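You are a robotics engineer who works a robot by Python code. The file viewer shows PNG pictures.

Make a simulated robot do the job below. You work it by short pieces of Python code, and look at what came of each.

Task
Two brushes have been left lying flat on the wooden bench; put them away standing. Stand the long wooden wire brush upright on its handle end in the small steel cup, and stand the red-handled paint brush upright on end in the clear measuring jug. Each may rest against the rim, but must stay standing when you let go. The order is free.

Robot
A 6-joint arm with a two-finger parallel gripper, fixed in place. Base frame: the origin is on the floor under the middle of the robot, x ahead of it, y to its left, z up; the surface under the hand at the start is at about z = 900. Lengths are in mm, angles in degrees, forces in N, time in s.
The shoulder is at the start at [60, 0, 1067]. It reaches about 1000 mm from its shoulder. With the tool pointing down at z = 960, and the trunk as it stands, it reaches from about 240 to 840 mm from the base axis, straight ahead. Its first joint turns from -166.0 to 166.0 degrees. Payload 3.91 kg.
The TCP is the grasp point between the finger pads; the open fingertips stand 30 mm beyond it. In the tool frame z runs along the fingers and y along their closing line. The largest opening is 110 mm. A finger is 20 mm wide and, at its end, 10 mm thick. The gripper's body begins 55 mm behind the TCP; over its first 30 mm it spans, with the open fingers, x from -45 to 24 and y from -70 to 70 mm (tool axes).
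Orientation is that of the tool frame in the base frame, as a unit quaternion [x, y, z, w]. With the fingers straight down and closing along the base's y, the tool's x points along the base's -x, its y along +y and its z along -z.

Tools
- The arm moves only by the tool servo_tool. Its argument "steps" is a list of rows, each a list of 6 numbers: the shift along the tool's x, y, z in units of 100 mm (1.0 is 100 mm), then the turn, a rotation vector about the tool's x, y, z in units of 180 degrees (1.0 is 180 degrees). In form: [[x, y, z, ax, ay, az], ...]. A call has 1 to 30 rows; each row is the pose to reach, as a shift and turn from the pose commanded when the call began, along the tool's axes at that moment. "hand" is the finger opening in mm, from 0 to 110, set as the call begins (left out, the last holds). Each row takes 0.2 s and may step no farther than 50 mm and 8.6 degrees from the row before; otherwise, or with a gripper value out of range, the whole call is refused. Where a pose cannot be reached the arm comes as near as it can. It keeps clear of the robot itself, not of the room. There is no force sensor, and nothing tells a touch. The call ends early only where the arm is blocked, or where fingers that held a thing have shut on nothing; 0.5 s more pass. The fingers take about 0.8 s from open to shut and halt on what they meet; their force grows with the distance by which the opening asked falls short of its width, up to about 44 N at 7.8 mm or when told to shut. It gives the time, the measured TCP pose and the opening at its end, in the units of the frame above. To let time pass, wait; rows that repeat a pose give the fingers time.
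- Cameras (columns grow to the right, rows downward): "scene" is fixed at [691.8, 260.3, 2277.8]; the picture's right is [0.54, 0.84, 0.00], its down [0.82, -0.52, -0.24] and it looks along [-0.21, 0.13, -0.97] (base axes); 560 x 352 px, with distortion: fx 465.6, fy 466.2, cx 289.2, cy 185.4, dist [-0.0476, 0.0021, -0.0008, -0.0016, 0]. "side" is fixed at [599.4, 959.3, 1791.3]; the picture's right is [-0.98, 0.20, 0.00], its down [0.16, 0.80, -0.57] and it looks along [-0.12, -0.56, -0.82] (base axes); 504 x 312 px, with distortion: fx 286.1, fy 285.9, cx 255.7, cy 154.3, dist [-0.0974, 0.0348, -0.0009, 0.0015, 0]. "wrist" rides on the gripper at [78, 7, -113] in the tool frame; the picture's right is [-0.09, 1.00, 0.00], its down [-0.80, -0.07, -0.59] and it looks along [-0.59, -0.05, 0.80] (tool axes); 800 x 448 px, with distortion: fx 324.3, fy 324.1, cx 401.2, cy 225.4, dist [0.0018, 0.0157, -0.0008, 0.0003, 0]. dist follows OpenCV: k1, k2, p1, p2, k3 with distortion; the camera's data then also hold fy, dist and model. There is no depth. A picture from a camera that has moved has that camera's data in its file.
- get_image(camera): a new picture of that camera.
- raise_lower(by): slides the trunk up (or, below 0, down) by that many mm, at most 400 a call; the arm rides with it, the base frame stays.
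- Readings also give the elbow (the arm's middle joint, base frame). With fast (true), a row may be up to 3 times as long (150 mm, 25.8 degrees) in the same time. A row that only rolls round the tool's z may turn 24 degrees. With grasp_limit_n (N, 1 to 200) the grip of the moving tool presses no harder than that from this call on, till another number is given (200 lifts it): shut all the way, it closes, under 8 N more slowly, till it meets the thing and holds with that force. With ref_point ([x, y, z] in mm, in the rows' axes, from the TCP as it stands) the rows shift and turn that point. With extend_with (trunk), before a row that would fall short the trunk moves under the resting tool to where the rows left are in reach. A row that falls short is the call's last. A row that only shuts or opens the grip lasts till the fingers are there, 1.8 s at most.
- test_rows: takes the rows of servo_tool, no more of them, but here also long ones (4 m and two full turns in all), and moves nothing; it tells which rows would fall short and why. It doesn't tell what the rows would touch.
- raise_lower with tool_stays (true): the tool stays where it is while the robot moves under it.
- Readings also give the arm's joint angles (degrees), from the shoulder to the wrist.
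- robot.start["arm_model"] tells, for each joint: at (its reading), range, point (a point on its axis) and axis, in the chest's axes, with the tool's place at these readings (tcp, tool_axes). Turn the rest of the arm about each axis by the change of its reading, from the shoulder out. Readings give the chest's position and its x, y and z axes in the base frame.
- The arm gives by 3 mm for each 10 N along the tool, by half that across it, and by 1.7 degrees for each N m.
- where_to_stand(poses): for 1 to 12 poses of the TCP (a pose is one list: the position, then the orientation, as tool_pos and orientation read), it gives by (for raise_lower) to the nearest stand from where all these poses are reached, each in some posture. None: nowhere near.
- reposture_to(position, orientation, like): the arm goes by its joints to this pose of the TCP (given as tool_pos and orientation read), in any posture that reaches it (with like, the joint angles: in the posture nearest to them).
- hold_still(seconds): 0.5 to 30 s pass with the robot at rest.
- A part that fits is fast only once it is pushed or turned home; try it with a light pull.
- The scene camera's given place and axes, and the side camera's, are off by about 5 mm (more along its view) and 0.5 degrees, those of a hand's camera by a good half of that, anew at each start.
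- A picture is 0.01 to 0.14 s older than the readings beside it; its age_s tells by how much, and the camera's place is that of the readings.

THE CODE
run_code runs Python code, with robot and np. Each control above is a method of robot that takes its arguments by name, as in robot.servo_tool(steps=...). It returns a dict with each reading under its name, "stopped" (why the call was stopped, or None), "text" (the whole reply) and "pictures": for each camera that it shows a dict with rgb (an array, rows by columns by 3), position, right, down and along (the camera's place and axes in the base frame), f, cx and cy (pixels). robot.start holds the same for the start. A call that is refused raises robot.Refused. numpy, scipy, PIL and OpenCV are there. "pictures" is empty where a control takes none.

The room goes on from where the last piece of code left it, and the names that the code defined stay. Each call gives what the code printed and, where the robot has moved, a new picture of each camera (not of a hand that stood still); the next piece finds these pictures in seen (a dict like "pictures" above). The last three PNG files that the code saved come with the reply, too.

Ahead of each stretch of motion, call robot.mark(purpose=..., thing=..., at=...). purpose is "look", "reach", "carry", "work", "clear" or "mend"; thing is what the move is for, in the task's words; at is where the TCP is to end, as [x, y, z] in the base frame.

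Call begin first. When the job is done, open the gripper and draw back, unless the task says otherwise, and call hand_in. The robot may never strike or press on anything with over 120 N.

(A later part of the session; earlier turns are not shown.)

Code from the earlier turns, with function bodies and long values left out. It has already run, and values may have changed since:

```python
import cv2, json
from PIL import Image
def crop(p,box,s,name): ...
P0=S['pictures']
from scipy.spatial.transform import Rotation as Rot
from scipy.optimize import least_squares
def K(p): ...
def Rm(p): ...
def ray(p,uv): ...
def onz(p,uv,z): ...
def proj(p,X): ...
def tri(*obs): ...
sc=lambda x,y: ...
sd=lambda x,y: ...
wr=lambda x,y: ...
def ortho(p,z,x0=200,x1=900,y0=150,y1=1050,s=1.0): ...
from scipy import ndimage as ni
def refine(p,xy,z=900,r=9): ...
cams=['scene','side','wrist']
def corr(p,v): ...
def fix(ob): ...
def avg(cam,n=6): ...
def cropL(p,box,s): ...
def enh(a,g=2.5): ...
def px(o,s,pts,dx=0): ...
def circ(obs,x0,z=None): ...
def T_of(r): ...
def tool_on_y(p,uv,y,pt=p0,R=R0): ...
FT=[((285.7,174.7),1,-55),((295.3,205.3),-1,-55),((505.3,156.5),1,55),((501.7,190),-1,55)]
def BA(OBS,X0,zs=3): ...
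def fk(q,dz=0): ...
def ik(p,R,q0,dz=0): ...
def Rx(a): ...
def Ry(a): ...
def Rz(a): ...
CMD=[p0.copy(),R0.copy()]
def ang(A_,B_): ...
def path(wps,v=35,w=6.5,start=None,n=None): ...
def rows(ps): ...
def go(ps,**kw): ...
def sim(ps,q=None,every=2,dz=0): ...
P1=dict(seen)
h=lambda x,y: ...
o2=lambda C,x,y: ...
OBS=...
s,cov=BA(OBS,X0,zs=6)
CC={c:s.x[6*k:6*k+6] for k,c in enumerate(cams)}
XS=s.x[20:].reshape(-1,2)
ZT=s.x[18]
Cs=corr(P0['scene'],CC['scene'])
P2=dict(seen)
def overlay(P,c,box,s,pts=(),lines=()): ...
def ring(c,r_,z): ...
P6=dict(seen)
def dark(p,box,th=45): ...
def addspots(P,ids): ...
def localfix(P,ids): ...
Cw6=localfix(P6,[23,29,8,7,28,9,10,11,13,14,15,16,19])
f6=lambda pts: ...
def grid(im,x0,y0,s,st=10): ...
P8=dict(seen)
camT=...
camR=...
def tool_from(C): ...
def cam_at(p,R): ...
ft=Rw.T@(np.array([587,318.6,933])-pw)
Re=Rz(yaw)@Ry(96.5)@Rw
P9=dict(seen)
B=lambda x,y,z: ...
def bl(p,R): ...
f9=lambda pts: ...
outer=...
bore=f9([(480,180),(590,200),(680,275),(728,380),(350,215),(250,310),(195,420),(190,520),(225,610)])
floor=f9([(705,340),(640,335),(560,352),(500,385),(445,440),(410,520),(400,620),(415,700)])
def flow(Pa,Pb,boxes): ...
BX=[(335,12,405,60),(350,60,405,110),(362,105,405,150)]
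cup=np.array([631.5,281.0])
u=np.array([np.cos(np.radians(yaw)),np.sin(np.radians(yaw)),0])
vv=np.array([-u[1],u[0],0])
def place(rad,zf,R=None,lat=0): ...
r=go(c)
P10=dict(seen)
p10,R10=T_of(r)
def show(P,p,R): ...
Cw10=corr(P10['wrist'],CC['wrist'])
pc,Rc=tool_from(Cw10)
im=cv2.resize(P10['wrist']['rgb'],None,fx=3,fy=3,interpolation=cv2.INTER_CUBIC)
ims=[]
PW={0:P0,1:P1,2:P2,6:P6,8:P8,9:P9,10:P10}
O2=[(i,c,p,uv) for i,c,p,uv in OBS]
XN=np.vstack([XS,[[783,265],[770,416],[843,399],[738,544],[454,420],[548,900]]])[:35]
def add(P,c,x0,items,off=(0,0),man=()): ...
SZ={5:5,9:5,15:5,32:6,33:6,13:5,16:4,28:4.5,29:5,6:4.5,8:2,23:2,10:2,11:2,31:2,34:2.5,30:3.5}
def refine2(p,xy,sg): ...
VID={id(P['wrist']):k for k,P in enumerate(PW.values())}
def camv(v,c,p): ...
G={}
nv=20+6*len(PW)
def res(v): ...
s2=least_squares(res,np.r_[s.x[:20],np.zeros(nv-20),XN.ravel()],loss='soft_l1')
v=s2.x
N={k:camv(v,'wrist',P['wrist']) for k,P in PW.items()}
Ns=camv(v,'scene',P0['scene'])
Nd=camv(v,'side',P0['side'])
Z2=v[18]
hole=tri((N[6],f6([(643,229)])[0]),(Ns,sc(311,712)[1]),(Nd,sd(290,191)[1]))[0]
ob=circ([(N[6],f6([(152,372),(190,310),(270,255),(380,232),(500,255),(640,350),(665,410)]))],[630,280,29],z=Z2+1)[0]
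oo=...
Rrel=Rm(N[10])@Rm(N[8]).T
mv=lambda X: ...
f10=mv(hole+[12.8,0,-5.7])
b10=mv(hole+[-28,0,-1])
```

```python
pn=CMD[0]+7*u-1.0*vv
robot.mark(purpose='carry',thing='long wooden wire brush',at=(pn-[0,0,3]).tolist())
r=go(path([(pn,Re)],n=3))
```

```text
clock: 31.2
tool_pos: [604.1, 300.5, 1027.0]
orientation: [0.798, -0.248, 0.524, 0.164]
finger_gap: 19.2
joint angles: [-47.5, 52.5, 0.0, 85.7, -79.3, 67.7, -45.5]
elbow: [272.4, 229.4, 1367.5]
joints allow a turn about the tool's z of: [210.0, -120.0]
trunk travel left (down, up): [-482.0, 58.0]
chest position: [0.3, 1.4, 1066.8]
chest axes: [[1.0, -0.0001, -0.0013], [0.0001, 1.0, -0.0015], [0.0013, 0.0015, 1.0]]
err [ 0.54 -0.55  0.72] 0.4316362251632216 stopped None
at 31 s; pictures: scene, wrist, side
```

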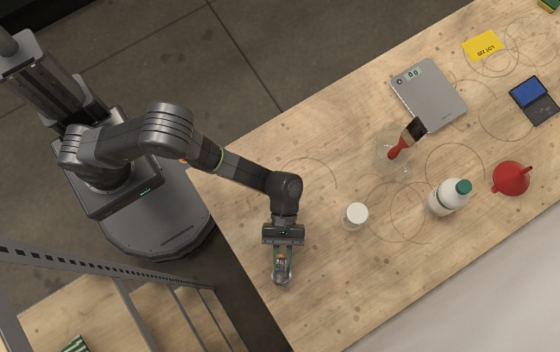

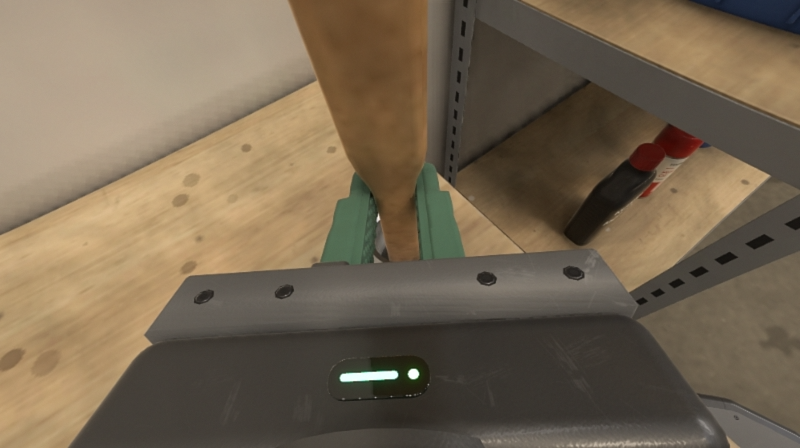

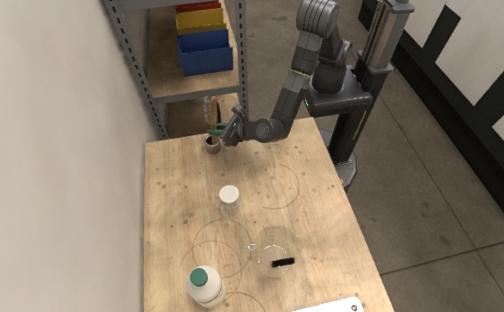

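```python
P11=dict(seen);p11,R11=T_of(r)
XN2=v[nv:].reshape(-1,2)
def loc(P,ids=(30,31,15,32,16,33)):
    C=corr(P['wrist'],v[12:18]);ids=list(ids)
    uv=np.array([refine2(C,onz(C,proj(C,[*XN2[i],Z2])[0],ZT)[:2],SZ.get(i,3)) for i in ids]);X=np.c_[XN2[ids],np.full(len(ids),Z2)]
    s_=least_squares(lambda w_:np.r_[((proj(corr(C,w_),X)-uv)/.3).ravel(),w_/[1,1,1,.12,.12,.12]],np.zeros(6),loss='soft_l1');return corr(C,s_.x)
UV=np.array([u,vv,[0,0,1]]).T
def state(P):
    C=loc(P);Rrel=Rm(C)@Rm(N[8]).T;mv=lambda X:Rrel@(X-N[8]['position'])+C['position']
    print('foot',(mv(hole+[12.8,0,-5.7])-np.r_[oo[:2],0])@UV,'back',(mv(hole+[-28,0,-1])-np.r_[oo[:2],0])@UV,'lean',np.degrees(np.arcsin((Rrel@[-1,0,0])@UV[:,:2])));return C
def slit(P,C):
    box=(360,195,420,270);s_=12;im=cropL(P['wrist'],box,s_).copy()
    for L in (ring(oo,30,949.3),ring(oo,21.7,948)):
        cv2.polylines(im,[((proj(C,L)-box[:2]+.5)*s_-.5).round().astype(np.int32)],False,(0,80,255),1,cv2.LINE_AA)
    return im
C10=state(P10);C11=state(P11);flow(P10,P11,BX)
Image.fromarray(np.hstack([slit(P10,C10),slit(P11,C11)])).save('a.png')
def shift(Pa,Pb,c,b):
    f=lambda P:P[c]['rgb'].astype(float).mean(2)
    A_,B_=f(Pa),f(Pb);Y,X=np.mgrid[b[1]:b[3],b[0]:b[2]]
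    return least_squares(lambda w_:(ni.map_coordinates(B_,[Y+w_[1],X+w_[0]],order=3)*w_[2]-A_[Y,X]).ravel(),[.1,.1,1]).x
print('cup side',shift(P10,P11,'side',(202,146,220,157)),'cup scene',shift(P10,P11,'scene',(269,283,294,291)))
Image.fromarray(np.hstack([cropL(P[c],b,11) for c,b in(('side',(195,85,230,160)),('scene',(264,220,299,295))) for P in (P10,P11)])).save('b.png')
```

```text
foot [  6.16   1.55 910.39] back [ 15.24   1.48 950.44] lean [ 6.2  -0.16]
foot [ 12.3    0.16 911.3 ] back [ 21.53   0.09 951.32] lean [ 6.42 -0.17]
(335, 12, 405, 60) -0.1875 0.1875 0.97
(350, 60, 405, 110) -0.1875 0.3125 0.98
(362, 105, 405, 150) 0.1875 -0.1875 0.99
cup side [0.12 0.01 0.99] cup scene [ 0.02 -0.33  0.98]
at 31 s; pictures: a.png, b.png
```

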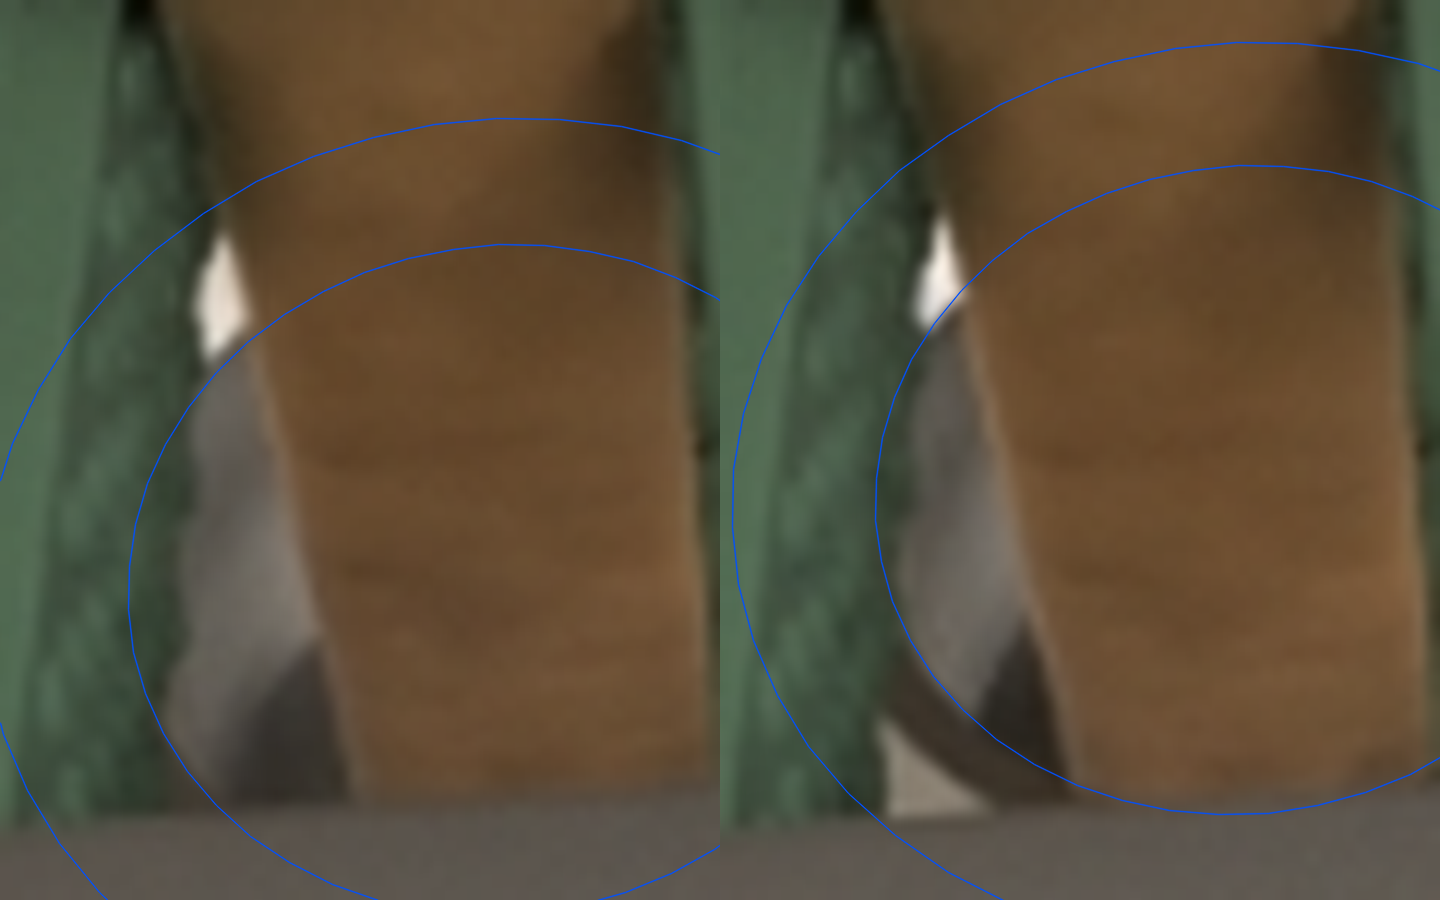

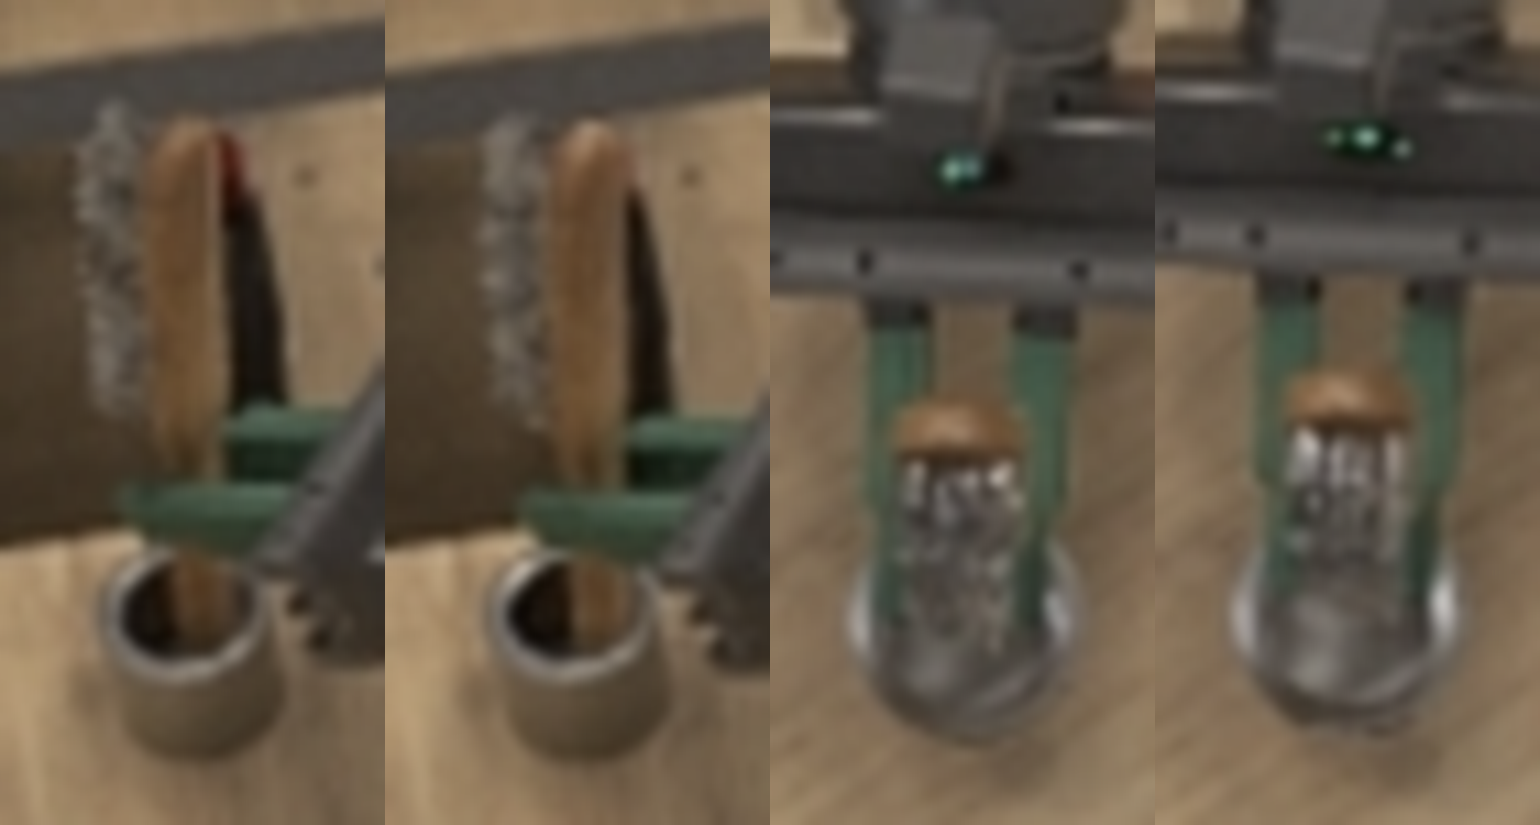

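```python
pn=CMD[0]+[0,0,-4.0]
robot.mark(purpose='carry',thing='long wooden wire brush',at=pn.tolist())
r=go(path([(pn,Re)],n=2))
```

```text
clock: 32.0
tool_pos: [604.4, 300.5, 1023.3]
orientation: [0.798, -0.249, 0.523, 0.165]
finger_gap: 19.2
joint angles: [-47.6, 52.9, 0.0, 85.5, -79.2, 67.7, -45.4]
elbow: [270.3, 229.2, 1362.6]
joints allow a turn about the tool's z of: [210.0, -120.0]
trunk travel left (down, up): [-482.0, 58.0]
chest position: [0.1, 1.3, 1066.8]
chest axes: [[1.0, -0.0001, -0.0011], [0.0001, 1.0, -0.0014], [0.0011, 0.0014, 1.0]]
err [ 0.84 -0.55  1.02] 0.287224568210596 stopped None
at 32 s; pictures: scene, wrist, side
```

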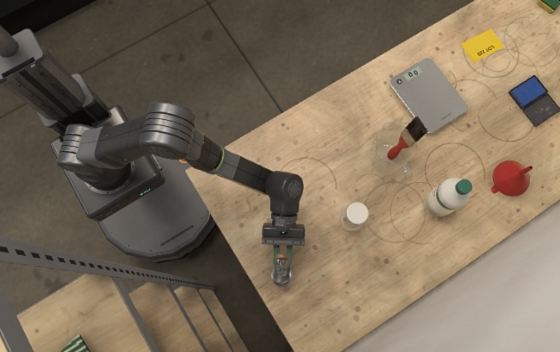

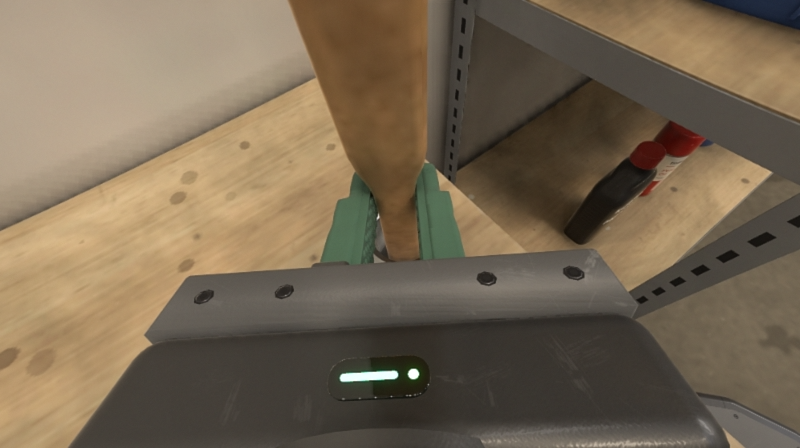

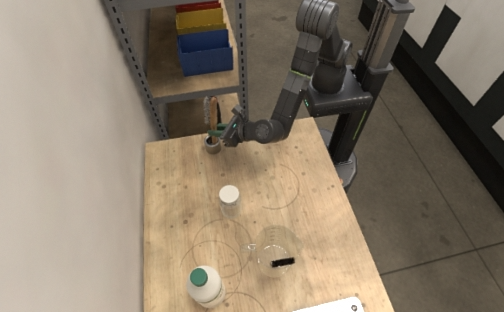

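```python
P12=dict(seen);C12=state(P12);flow(P11,P12,BX)
print('cup side',shift(P10,P12,'side',(202,146,220,157)),'cup scene',shift(P10,P12,'scene',(269,283,294,291)))
print('hand side',shift(P11,P12,'side',(208,120,232,136)),proj(Nd,CMD[0])-proj(Nd,CMD[0]+[0,0,4]))
Image.fromarray(np.hstack([slit(P11,C11),slit(P12,C12)])).save('a.png')
```

```text
foot [ 12.49   0.   907.85] back [ 21.69  -0.09 947.87] lean [ 6.37 -0.2 ]
(335, 12, 405, 60) -0.3125 -0.1875 0.97
(350, 60, 405, 110) 0.1875 -0.3125 0.98
(362, 105, 405, 150) 0.0625 0.0625 0.99
cup side [0.23 0.06 0.99] cup scene [ 0.16 -0.51  0.99]
hand side [0.1  0.68 1.01] [[0.13 0.74]]
at 32 s; pictures: a.png
```

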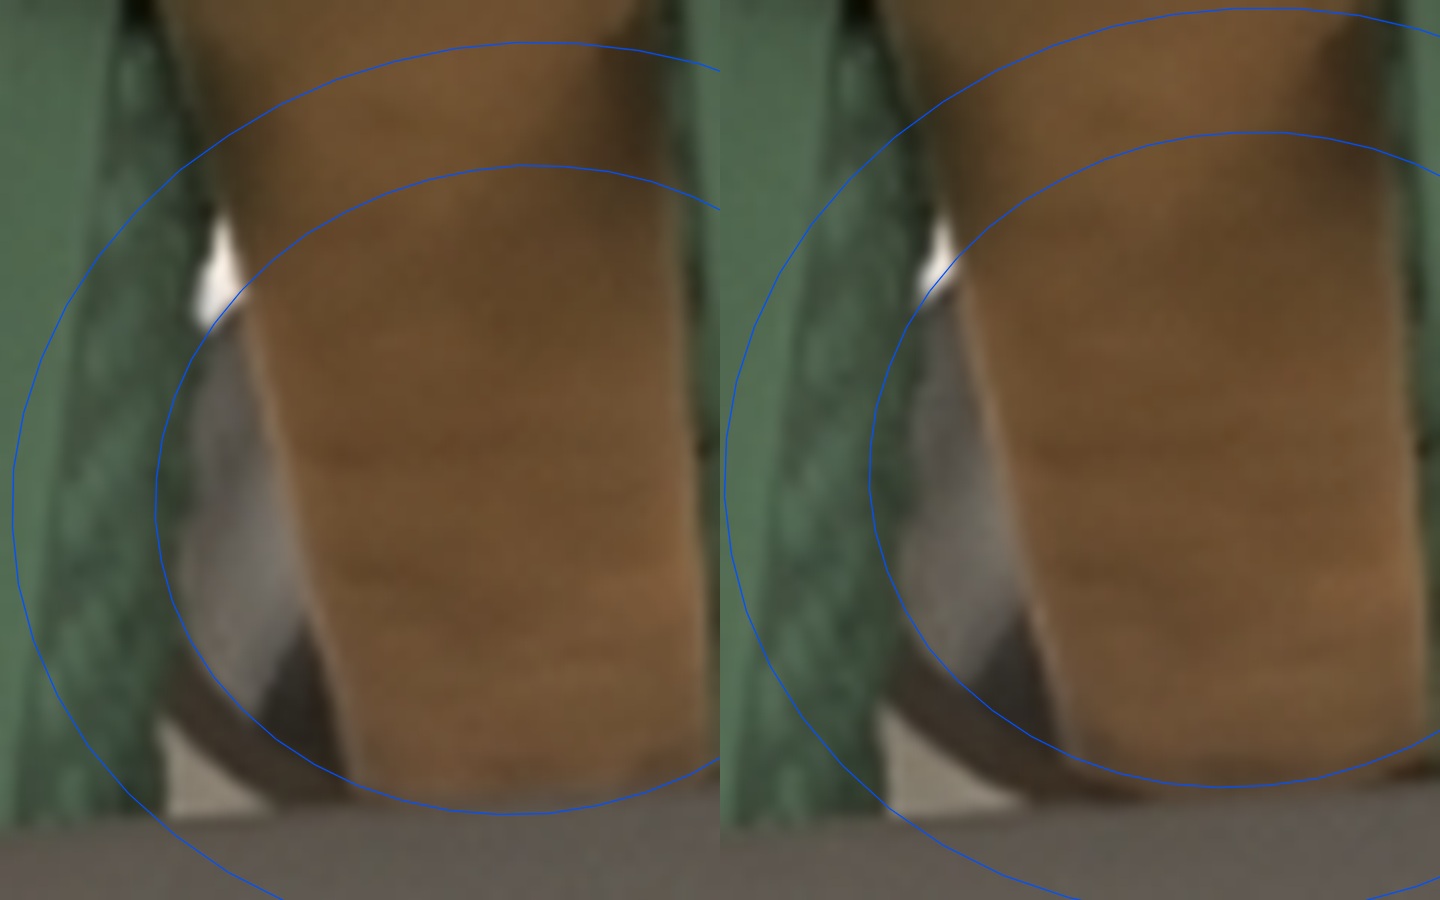

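```python
pn=CMD[0]+[0,0,-2.5]
robot.mark(purpose='carry',thing='long wooden wire brush',at=pn.tolist())
r=go([(pn,Re)])
```

```text
clock: 32.5
tool_pos: [604.9, 301.2, 1019.8]
orientation: [0.798, -0.249, 0.524, 0.166]
finger_gap: 19.2
joint angles: [-47.6, 53.3, 0.0, 85.5, -79.4, 67.7, -45.1]
elbow: [269.1, 229.8, 1364.4]
joints allow a turn about the tool's z of: [210.0, -120.0]
trunk travel left (down, up): [-482.0, 58.0]
chest position: [0.2, 1.3, 1066.8]
chest axes: [[1.0, 0.0, -0.0012], [0.0, 1.0, -0.0014], [0.0012, 0.0014, 1.0]]
err [1.34 0.15 0.02] 0.334549326121092 stopped None
at 33 s; pictures: scene, wrist, side
```

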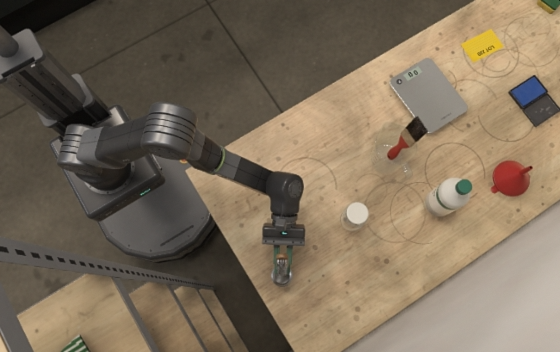

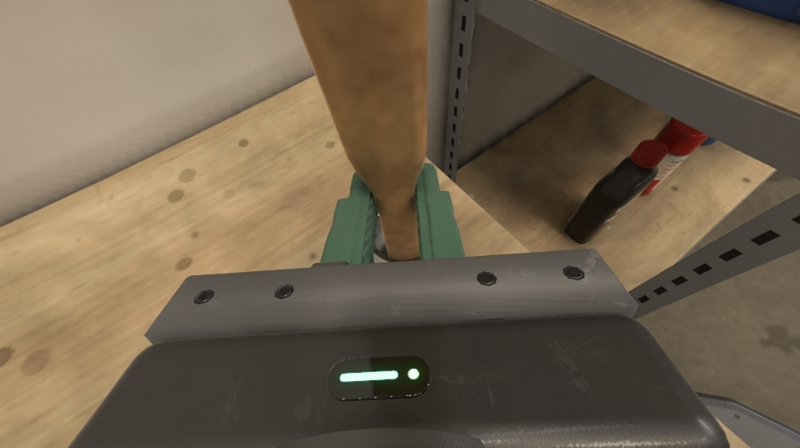

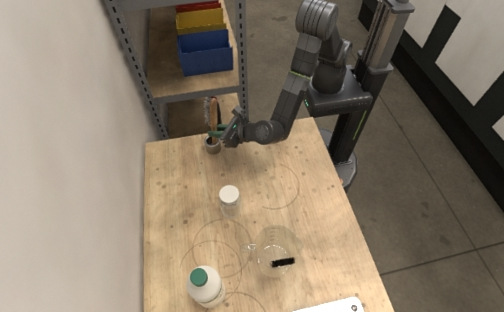

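```python
P13=dict(seen);C13=state(P13);flow(P12,P13,BX)
print('cup side',shift(P10,P13,'side',(202,146,220,157)),'cup scene',shift(P10,P13,'scene',(269,283,294,291)))
print('hand side',shift(P12,P13,'side',(208,120,232,136)),proj(Nd,CMD[0])-proj(Nd,CMD[0]+[0,0,2.5]))
print([shift(P12,P13,'wrist',b) for b in BX])
Image.fromarray(np.hstack([slit(P12,C12),slit(P13,C13)])).save('a.png')
```

```text
foot [ 12.92  -0.39 904.53] back [ 22.2   -0.55 944.54] lean [ 6.48 -0.29]
(335, 12, 405, 60) 0.0625 0.3125 0.97
(350, 60, 405, 110) -0.1875 -0.0625 0.98
(362, 105, 405, 150) -0.3125 0.3125 0.99
cup side [0.31 0.14 1.  ] cup scene [ 0.15 -0.57  0.99]
hand side [0.12 0.67 0.98] [[0.08 0.46]]
[array([0.46, 0.48, 1.06]), array([0.41, 0.35, 1.06]), array([0.32, 0.39, 1.06])]
at 33 s; pictures: a.png
```

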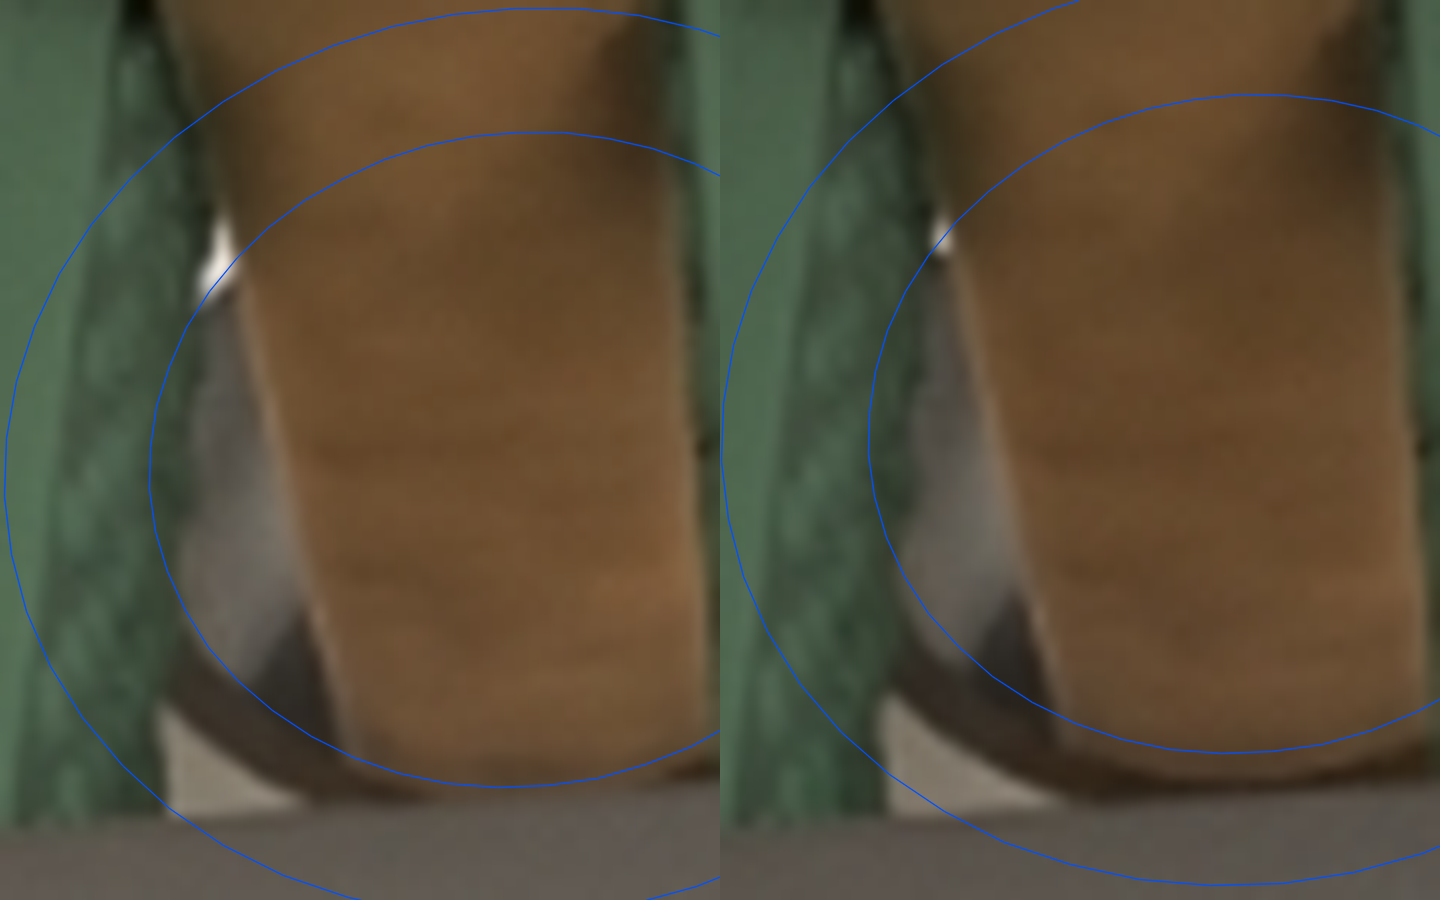

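```python
pn=CMD[0]+[0,0,-3.0]
robot.mark(purpose='carry',thing='long wooden wire brush',at=pn.tolist())
r=go([(pn,Re)])
```

```text
clock: 33.0
tool_pos: [603.2, 300.7, 1020.2]
orientation: [0.797, -0.248, 0.525, 0.164]
finger_gap: 19.2
joint angles: [-47.6, 53.4, 0.0, 85.6, -79.7, 67.8, -44.5]
elbow: [271.6, 234.5, 1363.7]
joints allow a turn about the tool's z of: [210.0, -120.0]
trunk travel left (down, up): [-482.0, 58.0]
chest position: [2.0, 1.3, 1066.6]
chest axes: [[1.0, 0.0, -0.0007], [0.0, 1.0, -0.0012], [0.0007, 0.0012, 1.0]]
err [-0.36 -0.35  3.42] 0.47781025127859 stopped None
at 33 s; pictures: scene, wrist, side
```

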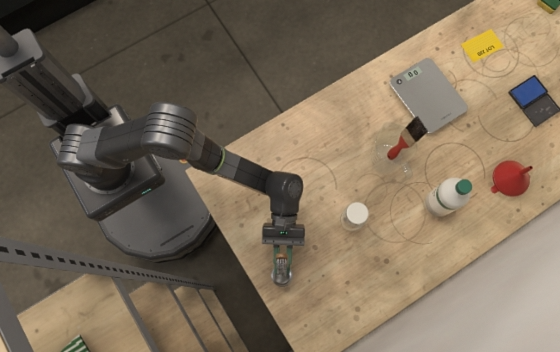

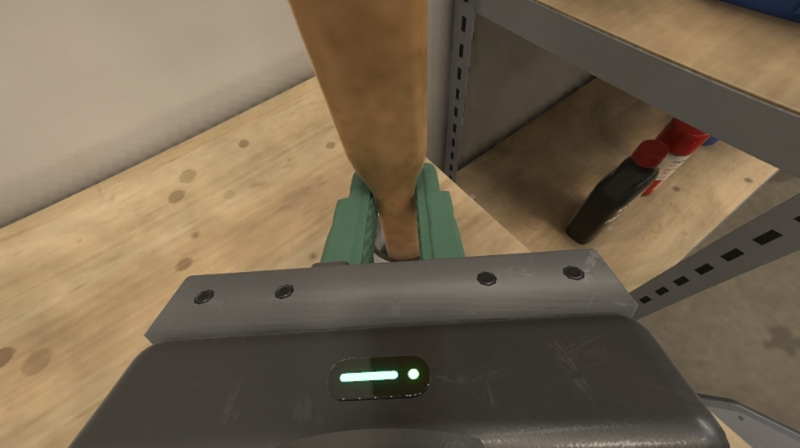

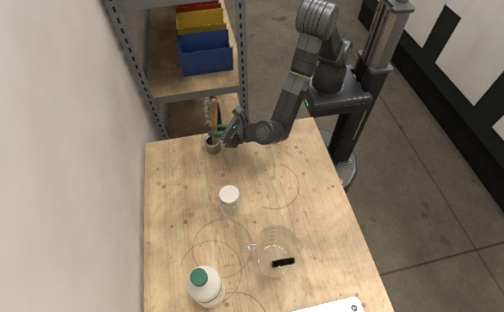

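```python
P14=dict(seen);C14=state(P14);flow(P13,P14,BX)
print('cup side',shift(P10,P14,'side',(202,146,220,157)),'cup scene',shift(P10,P14,'scene',(269,283,294,291)))
print('hand side',shift(P13,P14,'side',(208,120,232,136)),proj(Nd,CMD[0])-proj(Nd,CMD[0]+[0,0,3]))
print([shift(P13,P14,'wrist',b) for b in BX])
Image.fromarray(np.hstack([slit(P13,C13),slit(P14,C14)])).save('a.png')
```

```text
foot [ 12.45  -0.06 903.82] back [ 21.83   0.04 943.8 ] lean [6.63 0.08]
(335, 12, 405, 60) 0.0625 -0.1875 0.96
(350, 60, 405, 110) -0.1875 0.3125 0.98
(362, 105, 405, 150) 0.0625 -0.0625 0.99
cup side [0.3  0.17 0.99] cup scene [ 0.11 -0.54  0.99]
hand side [0.09 0.07 0.99] [[0.09 0.55]]
[array([0.52, 0.43, 0.99]), array([0.38, 0.39, 0.99]), array([0.42, 0.37, 0.99])]
at 33 s; pictures: a.png
```

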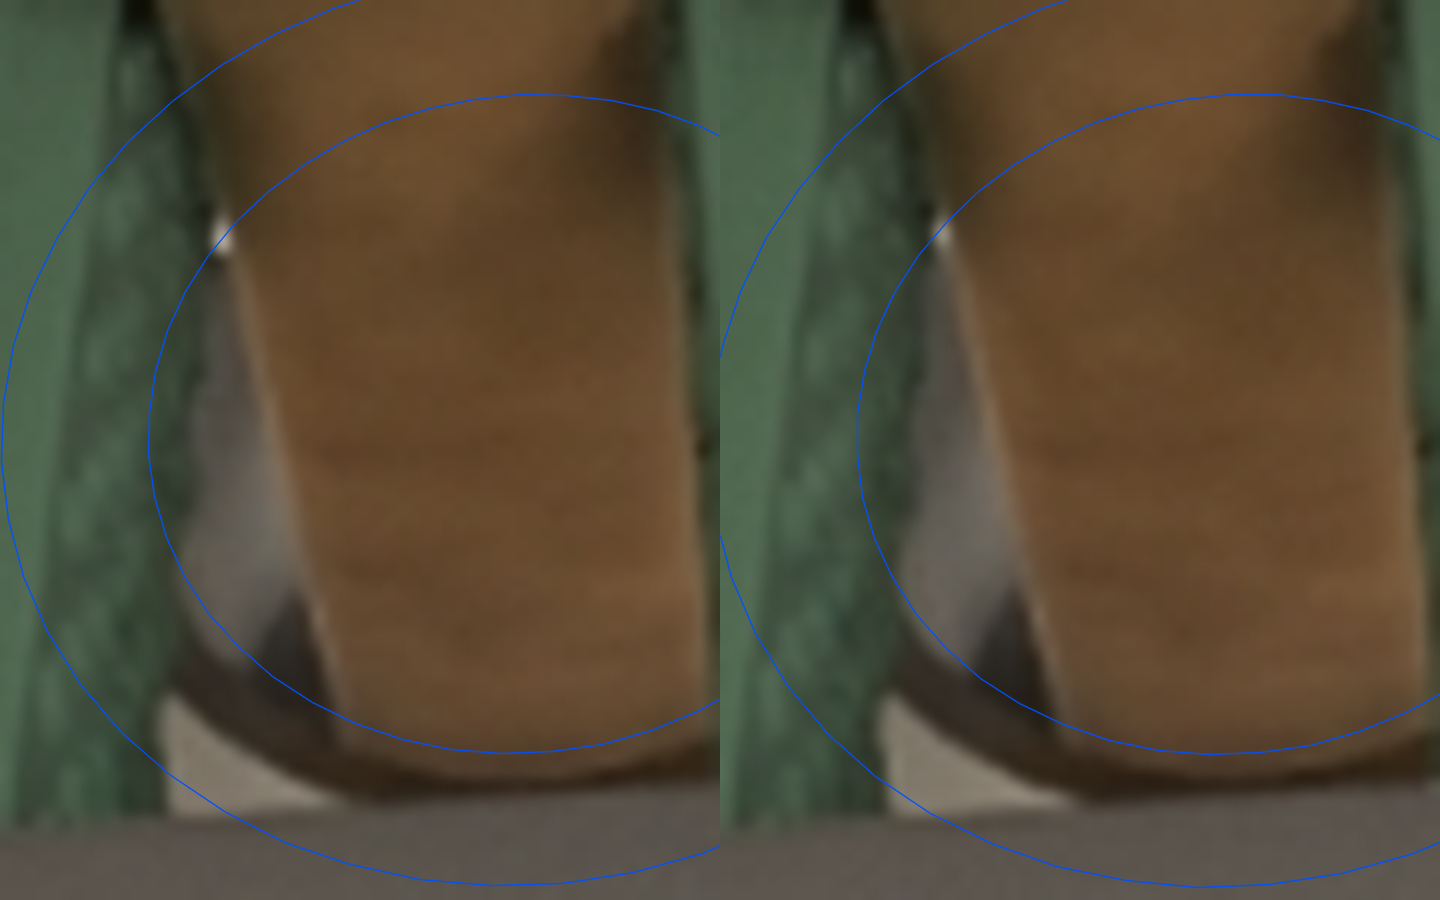

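```python
pn=CMD[0]+[0,0,1.5]
robot.mark(purpose='clear',thing='long wooden wire brush',at=pn.tolist())
r=go([(pn,Re)]*4,hand=25)
```

```text
clock: 33.8
tool_pos: [603.6, 300.3, 1017.4]
orientation: [0.799, -0.249, 0.522, 0.164]
finger_gap: 25.1
joint angles: [-47.5, 53.4, 0.0, 85.5, -79.4, 67.5, -44.8]
elbow: [272.9, 232.8, 1362.7]
joints allow a turn about the tool's z of: [210.0, -120.0]
trunk travel left (down, up): [-482.0, 58.0]
chest position: [2.2, 1.6, 1066.3]
chest axes: [[1.0, 0.0001, -0.001], [-0.0001, 1.0, -0.0015], [0.001, 0.0015, 1.0]]
err [ 0.04 -0.75 -0.88] 0.35765501347370626 stopped None
at 34 s; pictures: scene, wrist, side
```

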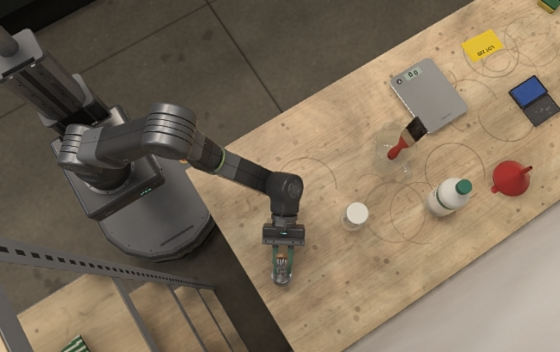

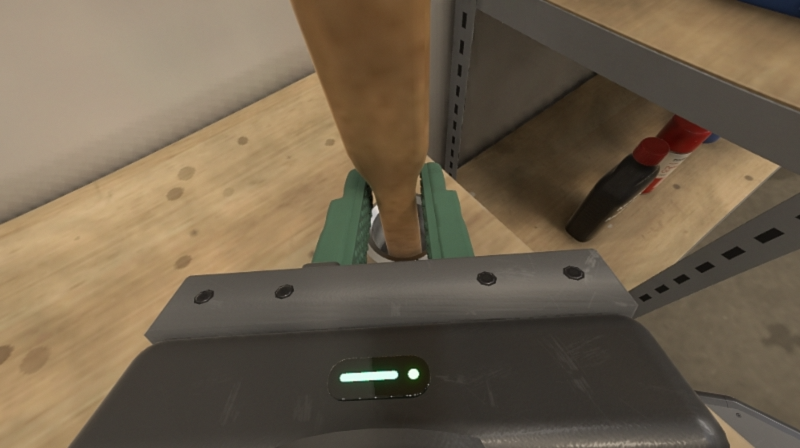

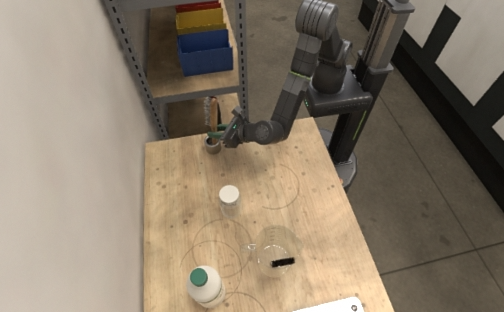

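```python
P15=dict(seen);flow(P14,P15,BX)
robot.hold_still(seconds=3)
P16={'wrist':robot.get_image(camera='wrist')['pictures']['wrist']}
flow(P15,P16,BX)
print([shift(P15,P16,'wrist',b) for b in [(285,5,325,45),(415,5,440,60),(350,150,425,185)]])
Image.fromarray(np.hstack([cropL(P['wrist'],(280,0,480,280),3) for P in (P14,P15,P16)])).save('a.png')
```

```text
(335, 12, 405, 60) 1.5625 -6.4375 0.94
(350, 60, 405, 110) 0.8125 -4.4375 0.96
(362, 105, 405, 150) 0.6875 -3.4375 0.97
(335, 12, 405, 60) -0.4375 0.5625 0.96
(350, 60, 405, 110) -0.3125 0.4375 0.98
(362, 105, 405, 150) -0.3125 0.4375 0.98
[array([-0.42,  0.46,  0.98]), array([-0.25,  0.48,  0.98]), array([-0.05,  0.15,  0.98])]
at 37 s; pictures: scene, wrist, side, a.png
```

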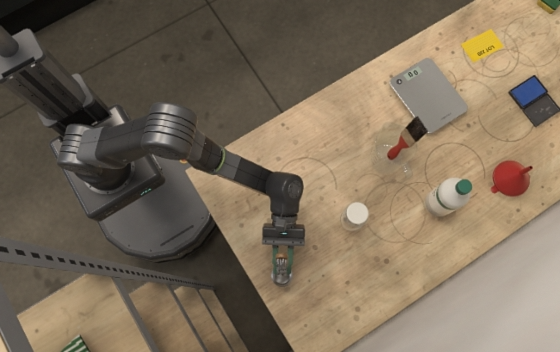

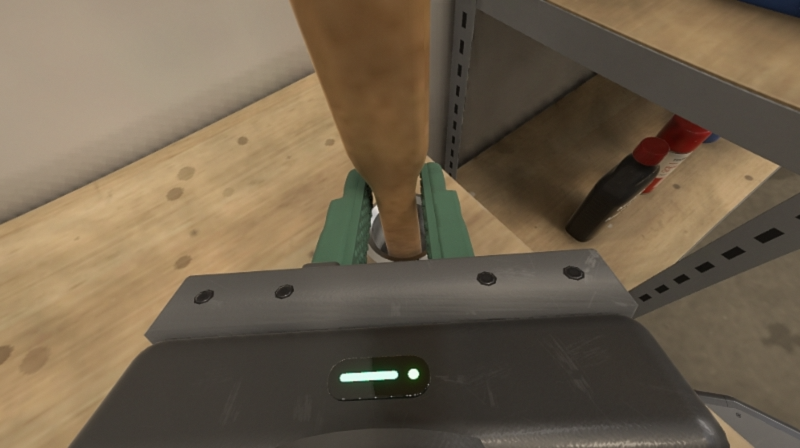

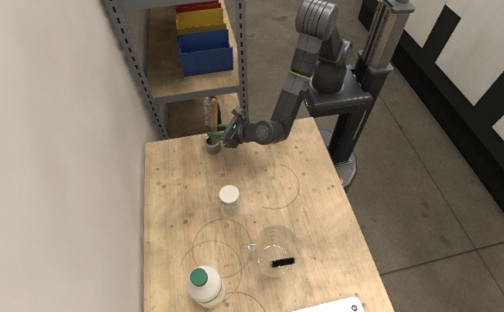

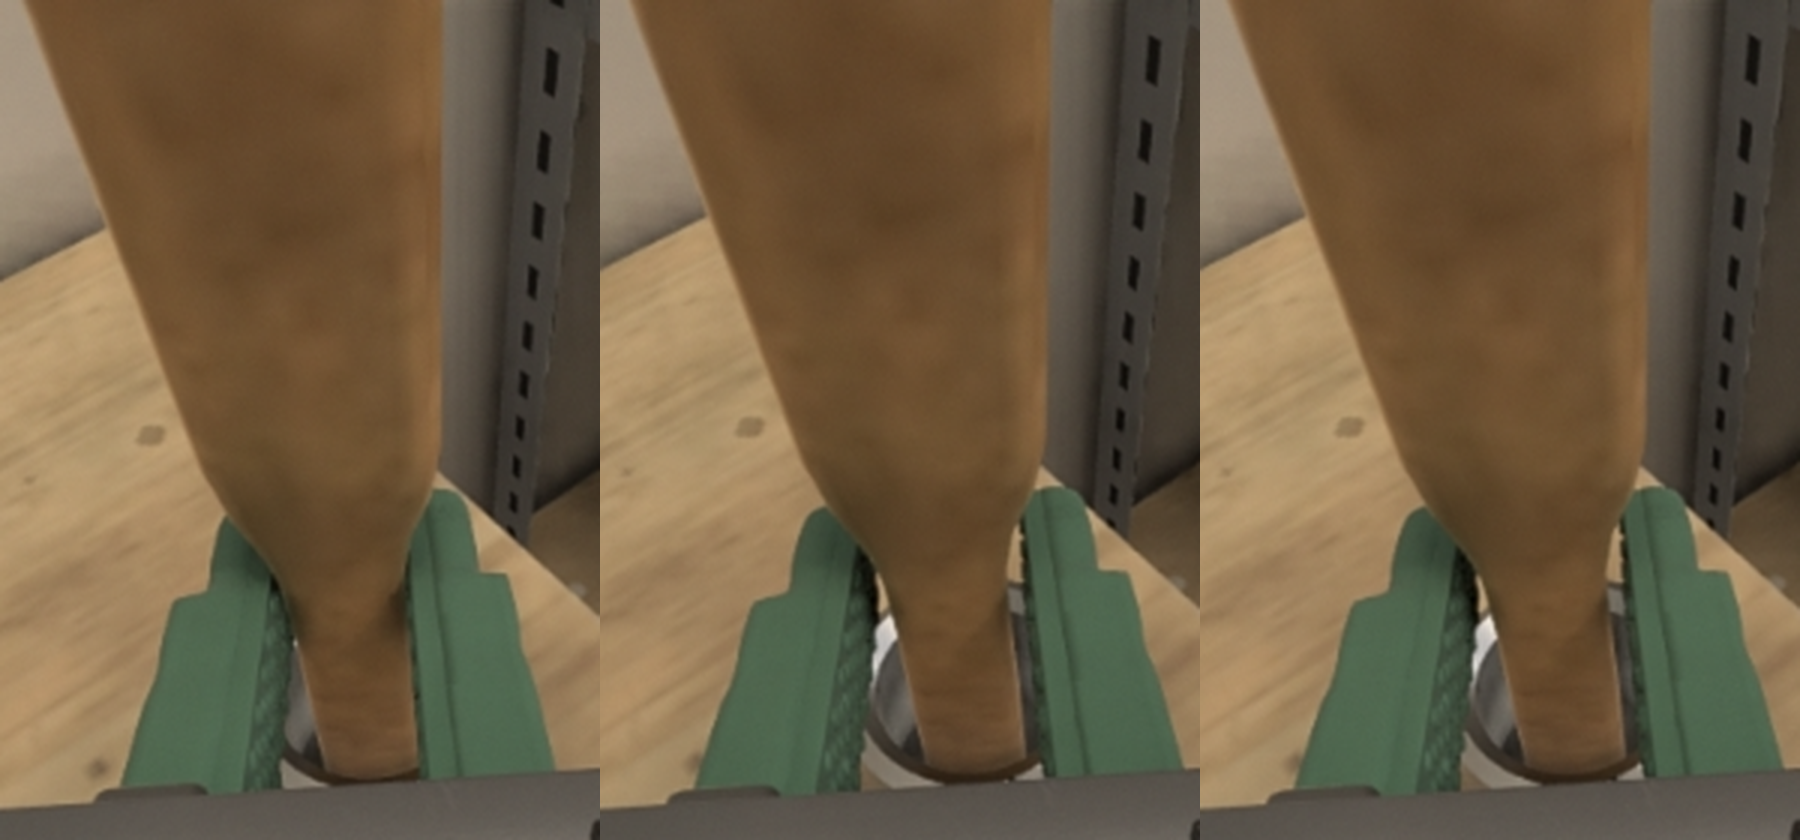

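```python
robot.hold_still(seconds=8)
P17={'wrist':robot.get_image(camera='wrist')['pictures']['wrist']}
flow(P16,P17,BX)
print([shift(P16,P17,'wrist',b) for b in [(285,5,325,45),(415,5,440,60),(350,150,425,185),(150,130,260,210)]])
print([shift(P15,P17,'wrist',b) for b in [(285,5,325,45),(415,5,440,60),(350,150,425,185),(150,130,260,210)]])
```

```text
(335, 12, 405, 60) 0.1875 0.1875 0.96
(350, 60, 405, 110) 0.1875 -0.1875 0.98
(362, 105, 405, 150) 0.1875 -0.0625 0.99
[array([0.2 , 0.52, 1.1 ]), array([-0.05,  0.42,  1.11]), array([-0.  , -0.  ,  1.11]), array([0.  , 0.03, 1.1 ])]
[array([-0.41,  0.48,  1.08]), array([-0.25,  0.49,  1.09]), array([-0.05,  0.14,  1.09]), array([-0.23,  0.07,  1.08])]
at 45 s; pictures: scene, wrist, side
```

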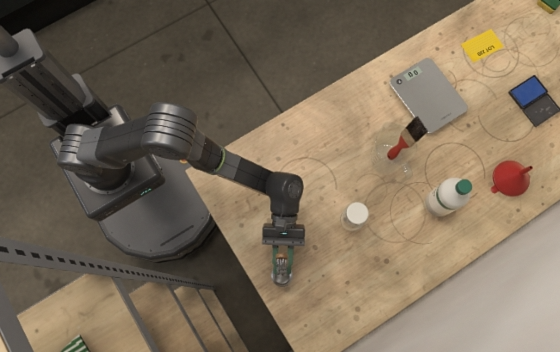

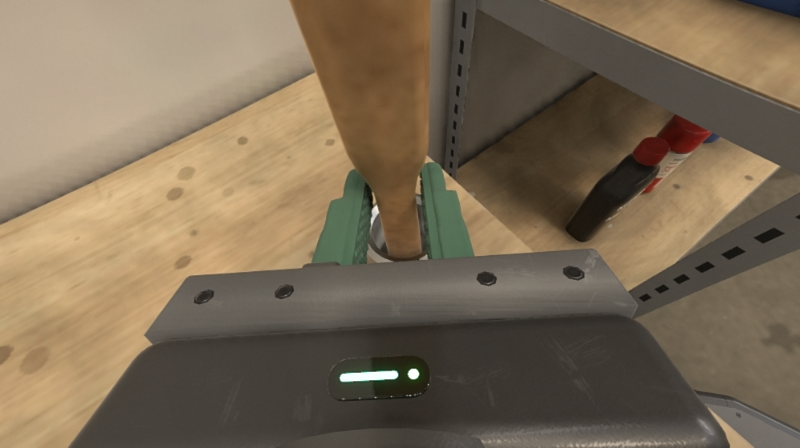

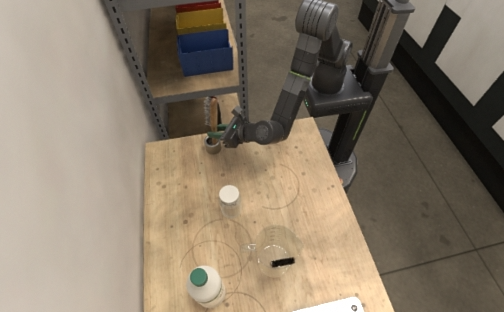

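```python
pe1=CMD[0]+45*u+[0,0,8];pe2=CMD[0]+130*u+[0,0,70]
robot.mark(purpose='clear',thing='long wooden wire brush',at=pe2.tolist())
e=path([(pe1,Re),(pe2,Re)],v=28)
t=robot.test_rows(steps=rows(e))['text'];print(t)
r=go([(CMD[0].copy(),Re)],hand=70)
if 'every row' in t: r=go(e)
```

```text
every row is in reach
clock: 45.8
tool_pos: [603.4, 300.3, 1017.5]
orientation: [0.799, -0.248, 0.522, 0.165]
finger_gap: 69.4
joint angles: [-47.6, 53.4, 0.0, 85.5, -79.3, 67.5, -45.0]
elbow: [272.9, 232.8, 1362.7]
joints allow a turn about the tool's z of: [210.0, -120.0]
trunk travel left (down, up): [-482.0, 58.0]
chest position: [2.3, 1.6, 1066.4]
chest axes: [[1.0, 0.0, -0.001], [0.0, 1.0, -0.0015], [0.001, 0.0015, 1.0]]
err [-0.16 -0.75 -0.78] 0.44262887945801666 stopped None
clock: 47.9
tool_pos: [498.1, 375.0, 1089.1]
orientation: [0.799, -0.249, 0.522, 0.165]
finger_gap: 69.4
joint angles: [-62.2, 46.3, 0.0, 84.3, -67.4, 79.8, -50.1]
elbow: [189.3, 244.0, 1400.5]
joints allow a turn about the tool's z of: [220.0, -120.0]
trunk travel left (down, up): [-482.0, 58.0]
chest position: [1.8, 1.8, 1066.4]
chest axes: [[1.0, 0.0, -0.0005], [0.0, 1.0, -0.0017], [0.0005, 0.0017, 1.0]]
err [ 1.03 -0.62  0.82] 0.34375131430646405 stopped None
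at 48 s; pictures: scene, wrist, side
```

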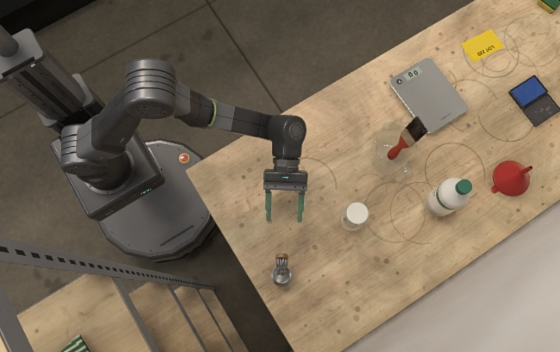

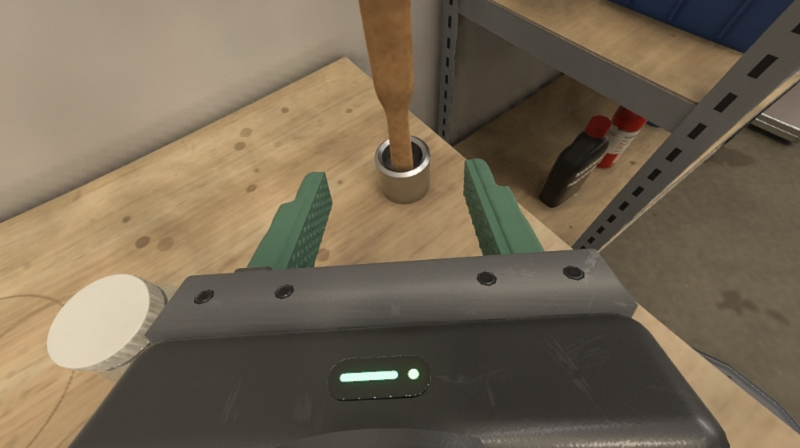

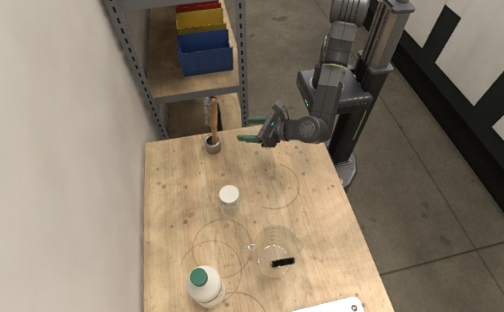

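```python
PE=dict(seen)
print('paint brush px',dark(PE['side'],(273,256,292,270)),'wire head shift',shift(P15,PE,'side',(203,95,218,115)))
top=tri((Nd,np.array([283.3,262.0])),(Ns,np.array([421.5,123.5])));d=top[0]-[500,758,903];print(top,np.linalg.norm(d),np.degrees(np.arccos(d[2]/np.linalg.norm(d))))
top=tri((Nd,np.array([213.8,98.5])),(Ns,np.array([281.2,255.5])));d=top[0]-(np.r_[oo[:2],904]+12.5*u);print(top,np.linalg.norm(d),np.degrees(np.arccos(d[2]/np.linalg.norm(d))))
Image.fromarray(np.vstack([cropL(P['scene'],(200,0,560,310),2) for P in(P0,PE)])).save('a.png')
```

```text
paint brush px [281.93 262.02] wire head shift [-0.01  0.    0.99]
(array([ 502.86,  805.69, 1117.53]), [array([ 0.2, -0.1]), array([0.1, 0.1])]) 219.78245177835436 12.554786567711103
(array([ 599.69,  302.08, 1171.68]), [array([-0.7,  0.2]), array([-0.6, -0.8])]) 268.84591795053836 5.339778429907874
at 48 s; pictures: a.png
```

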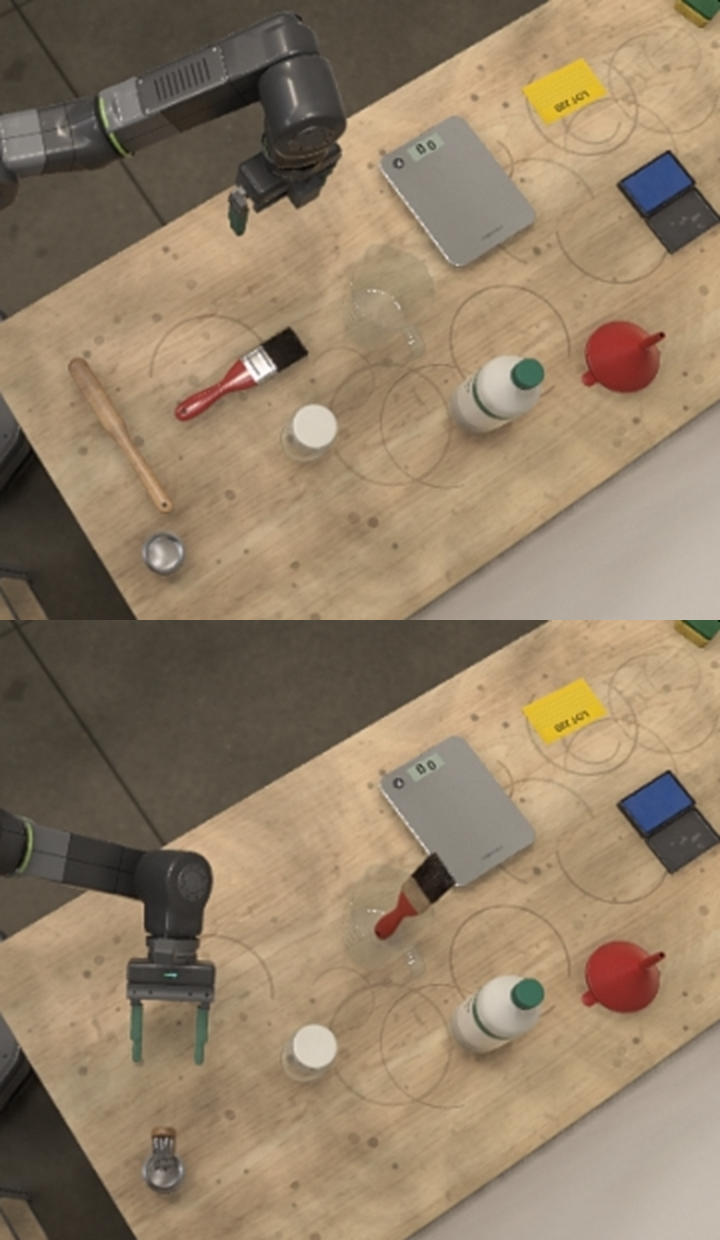

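Request:
hand_in()

```text
Handed in.
```

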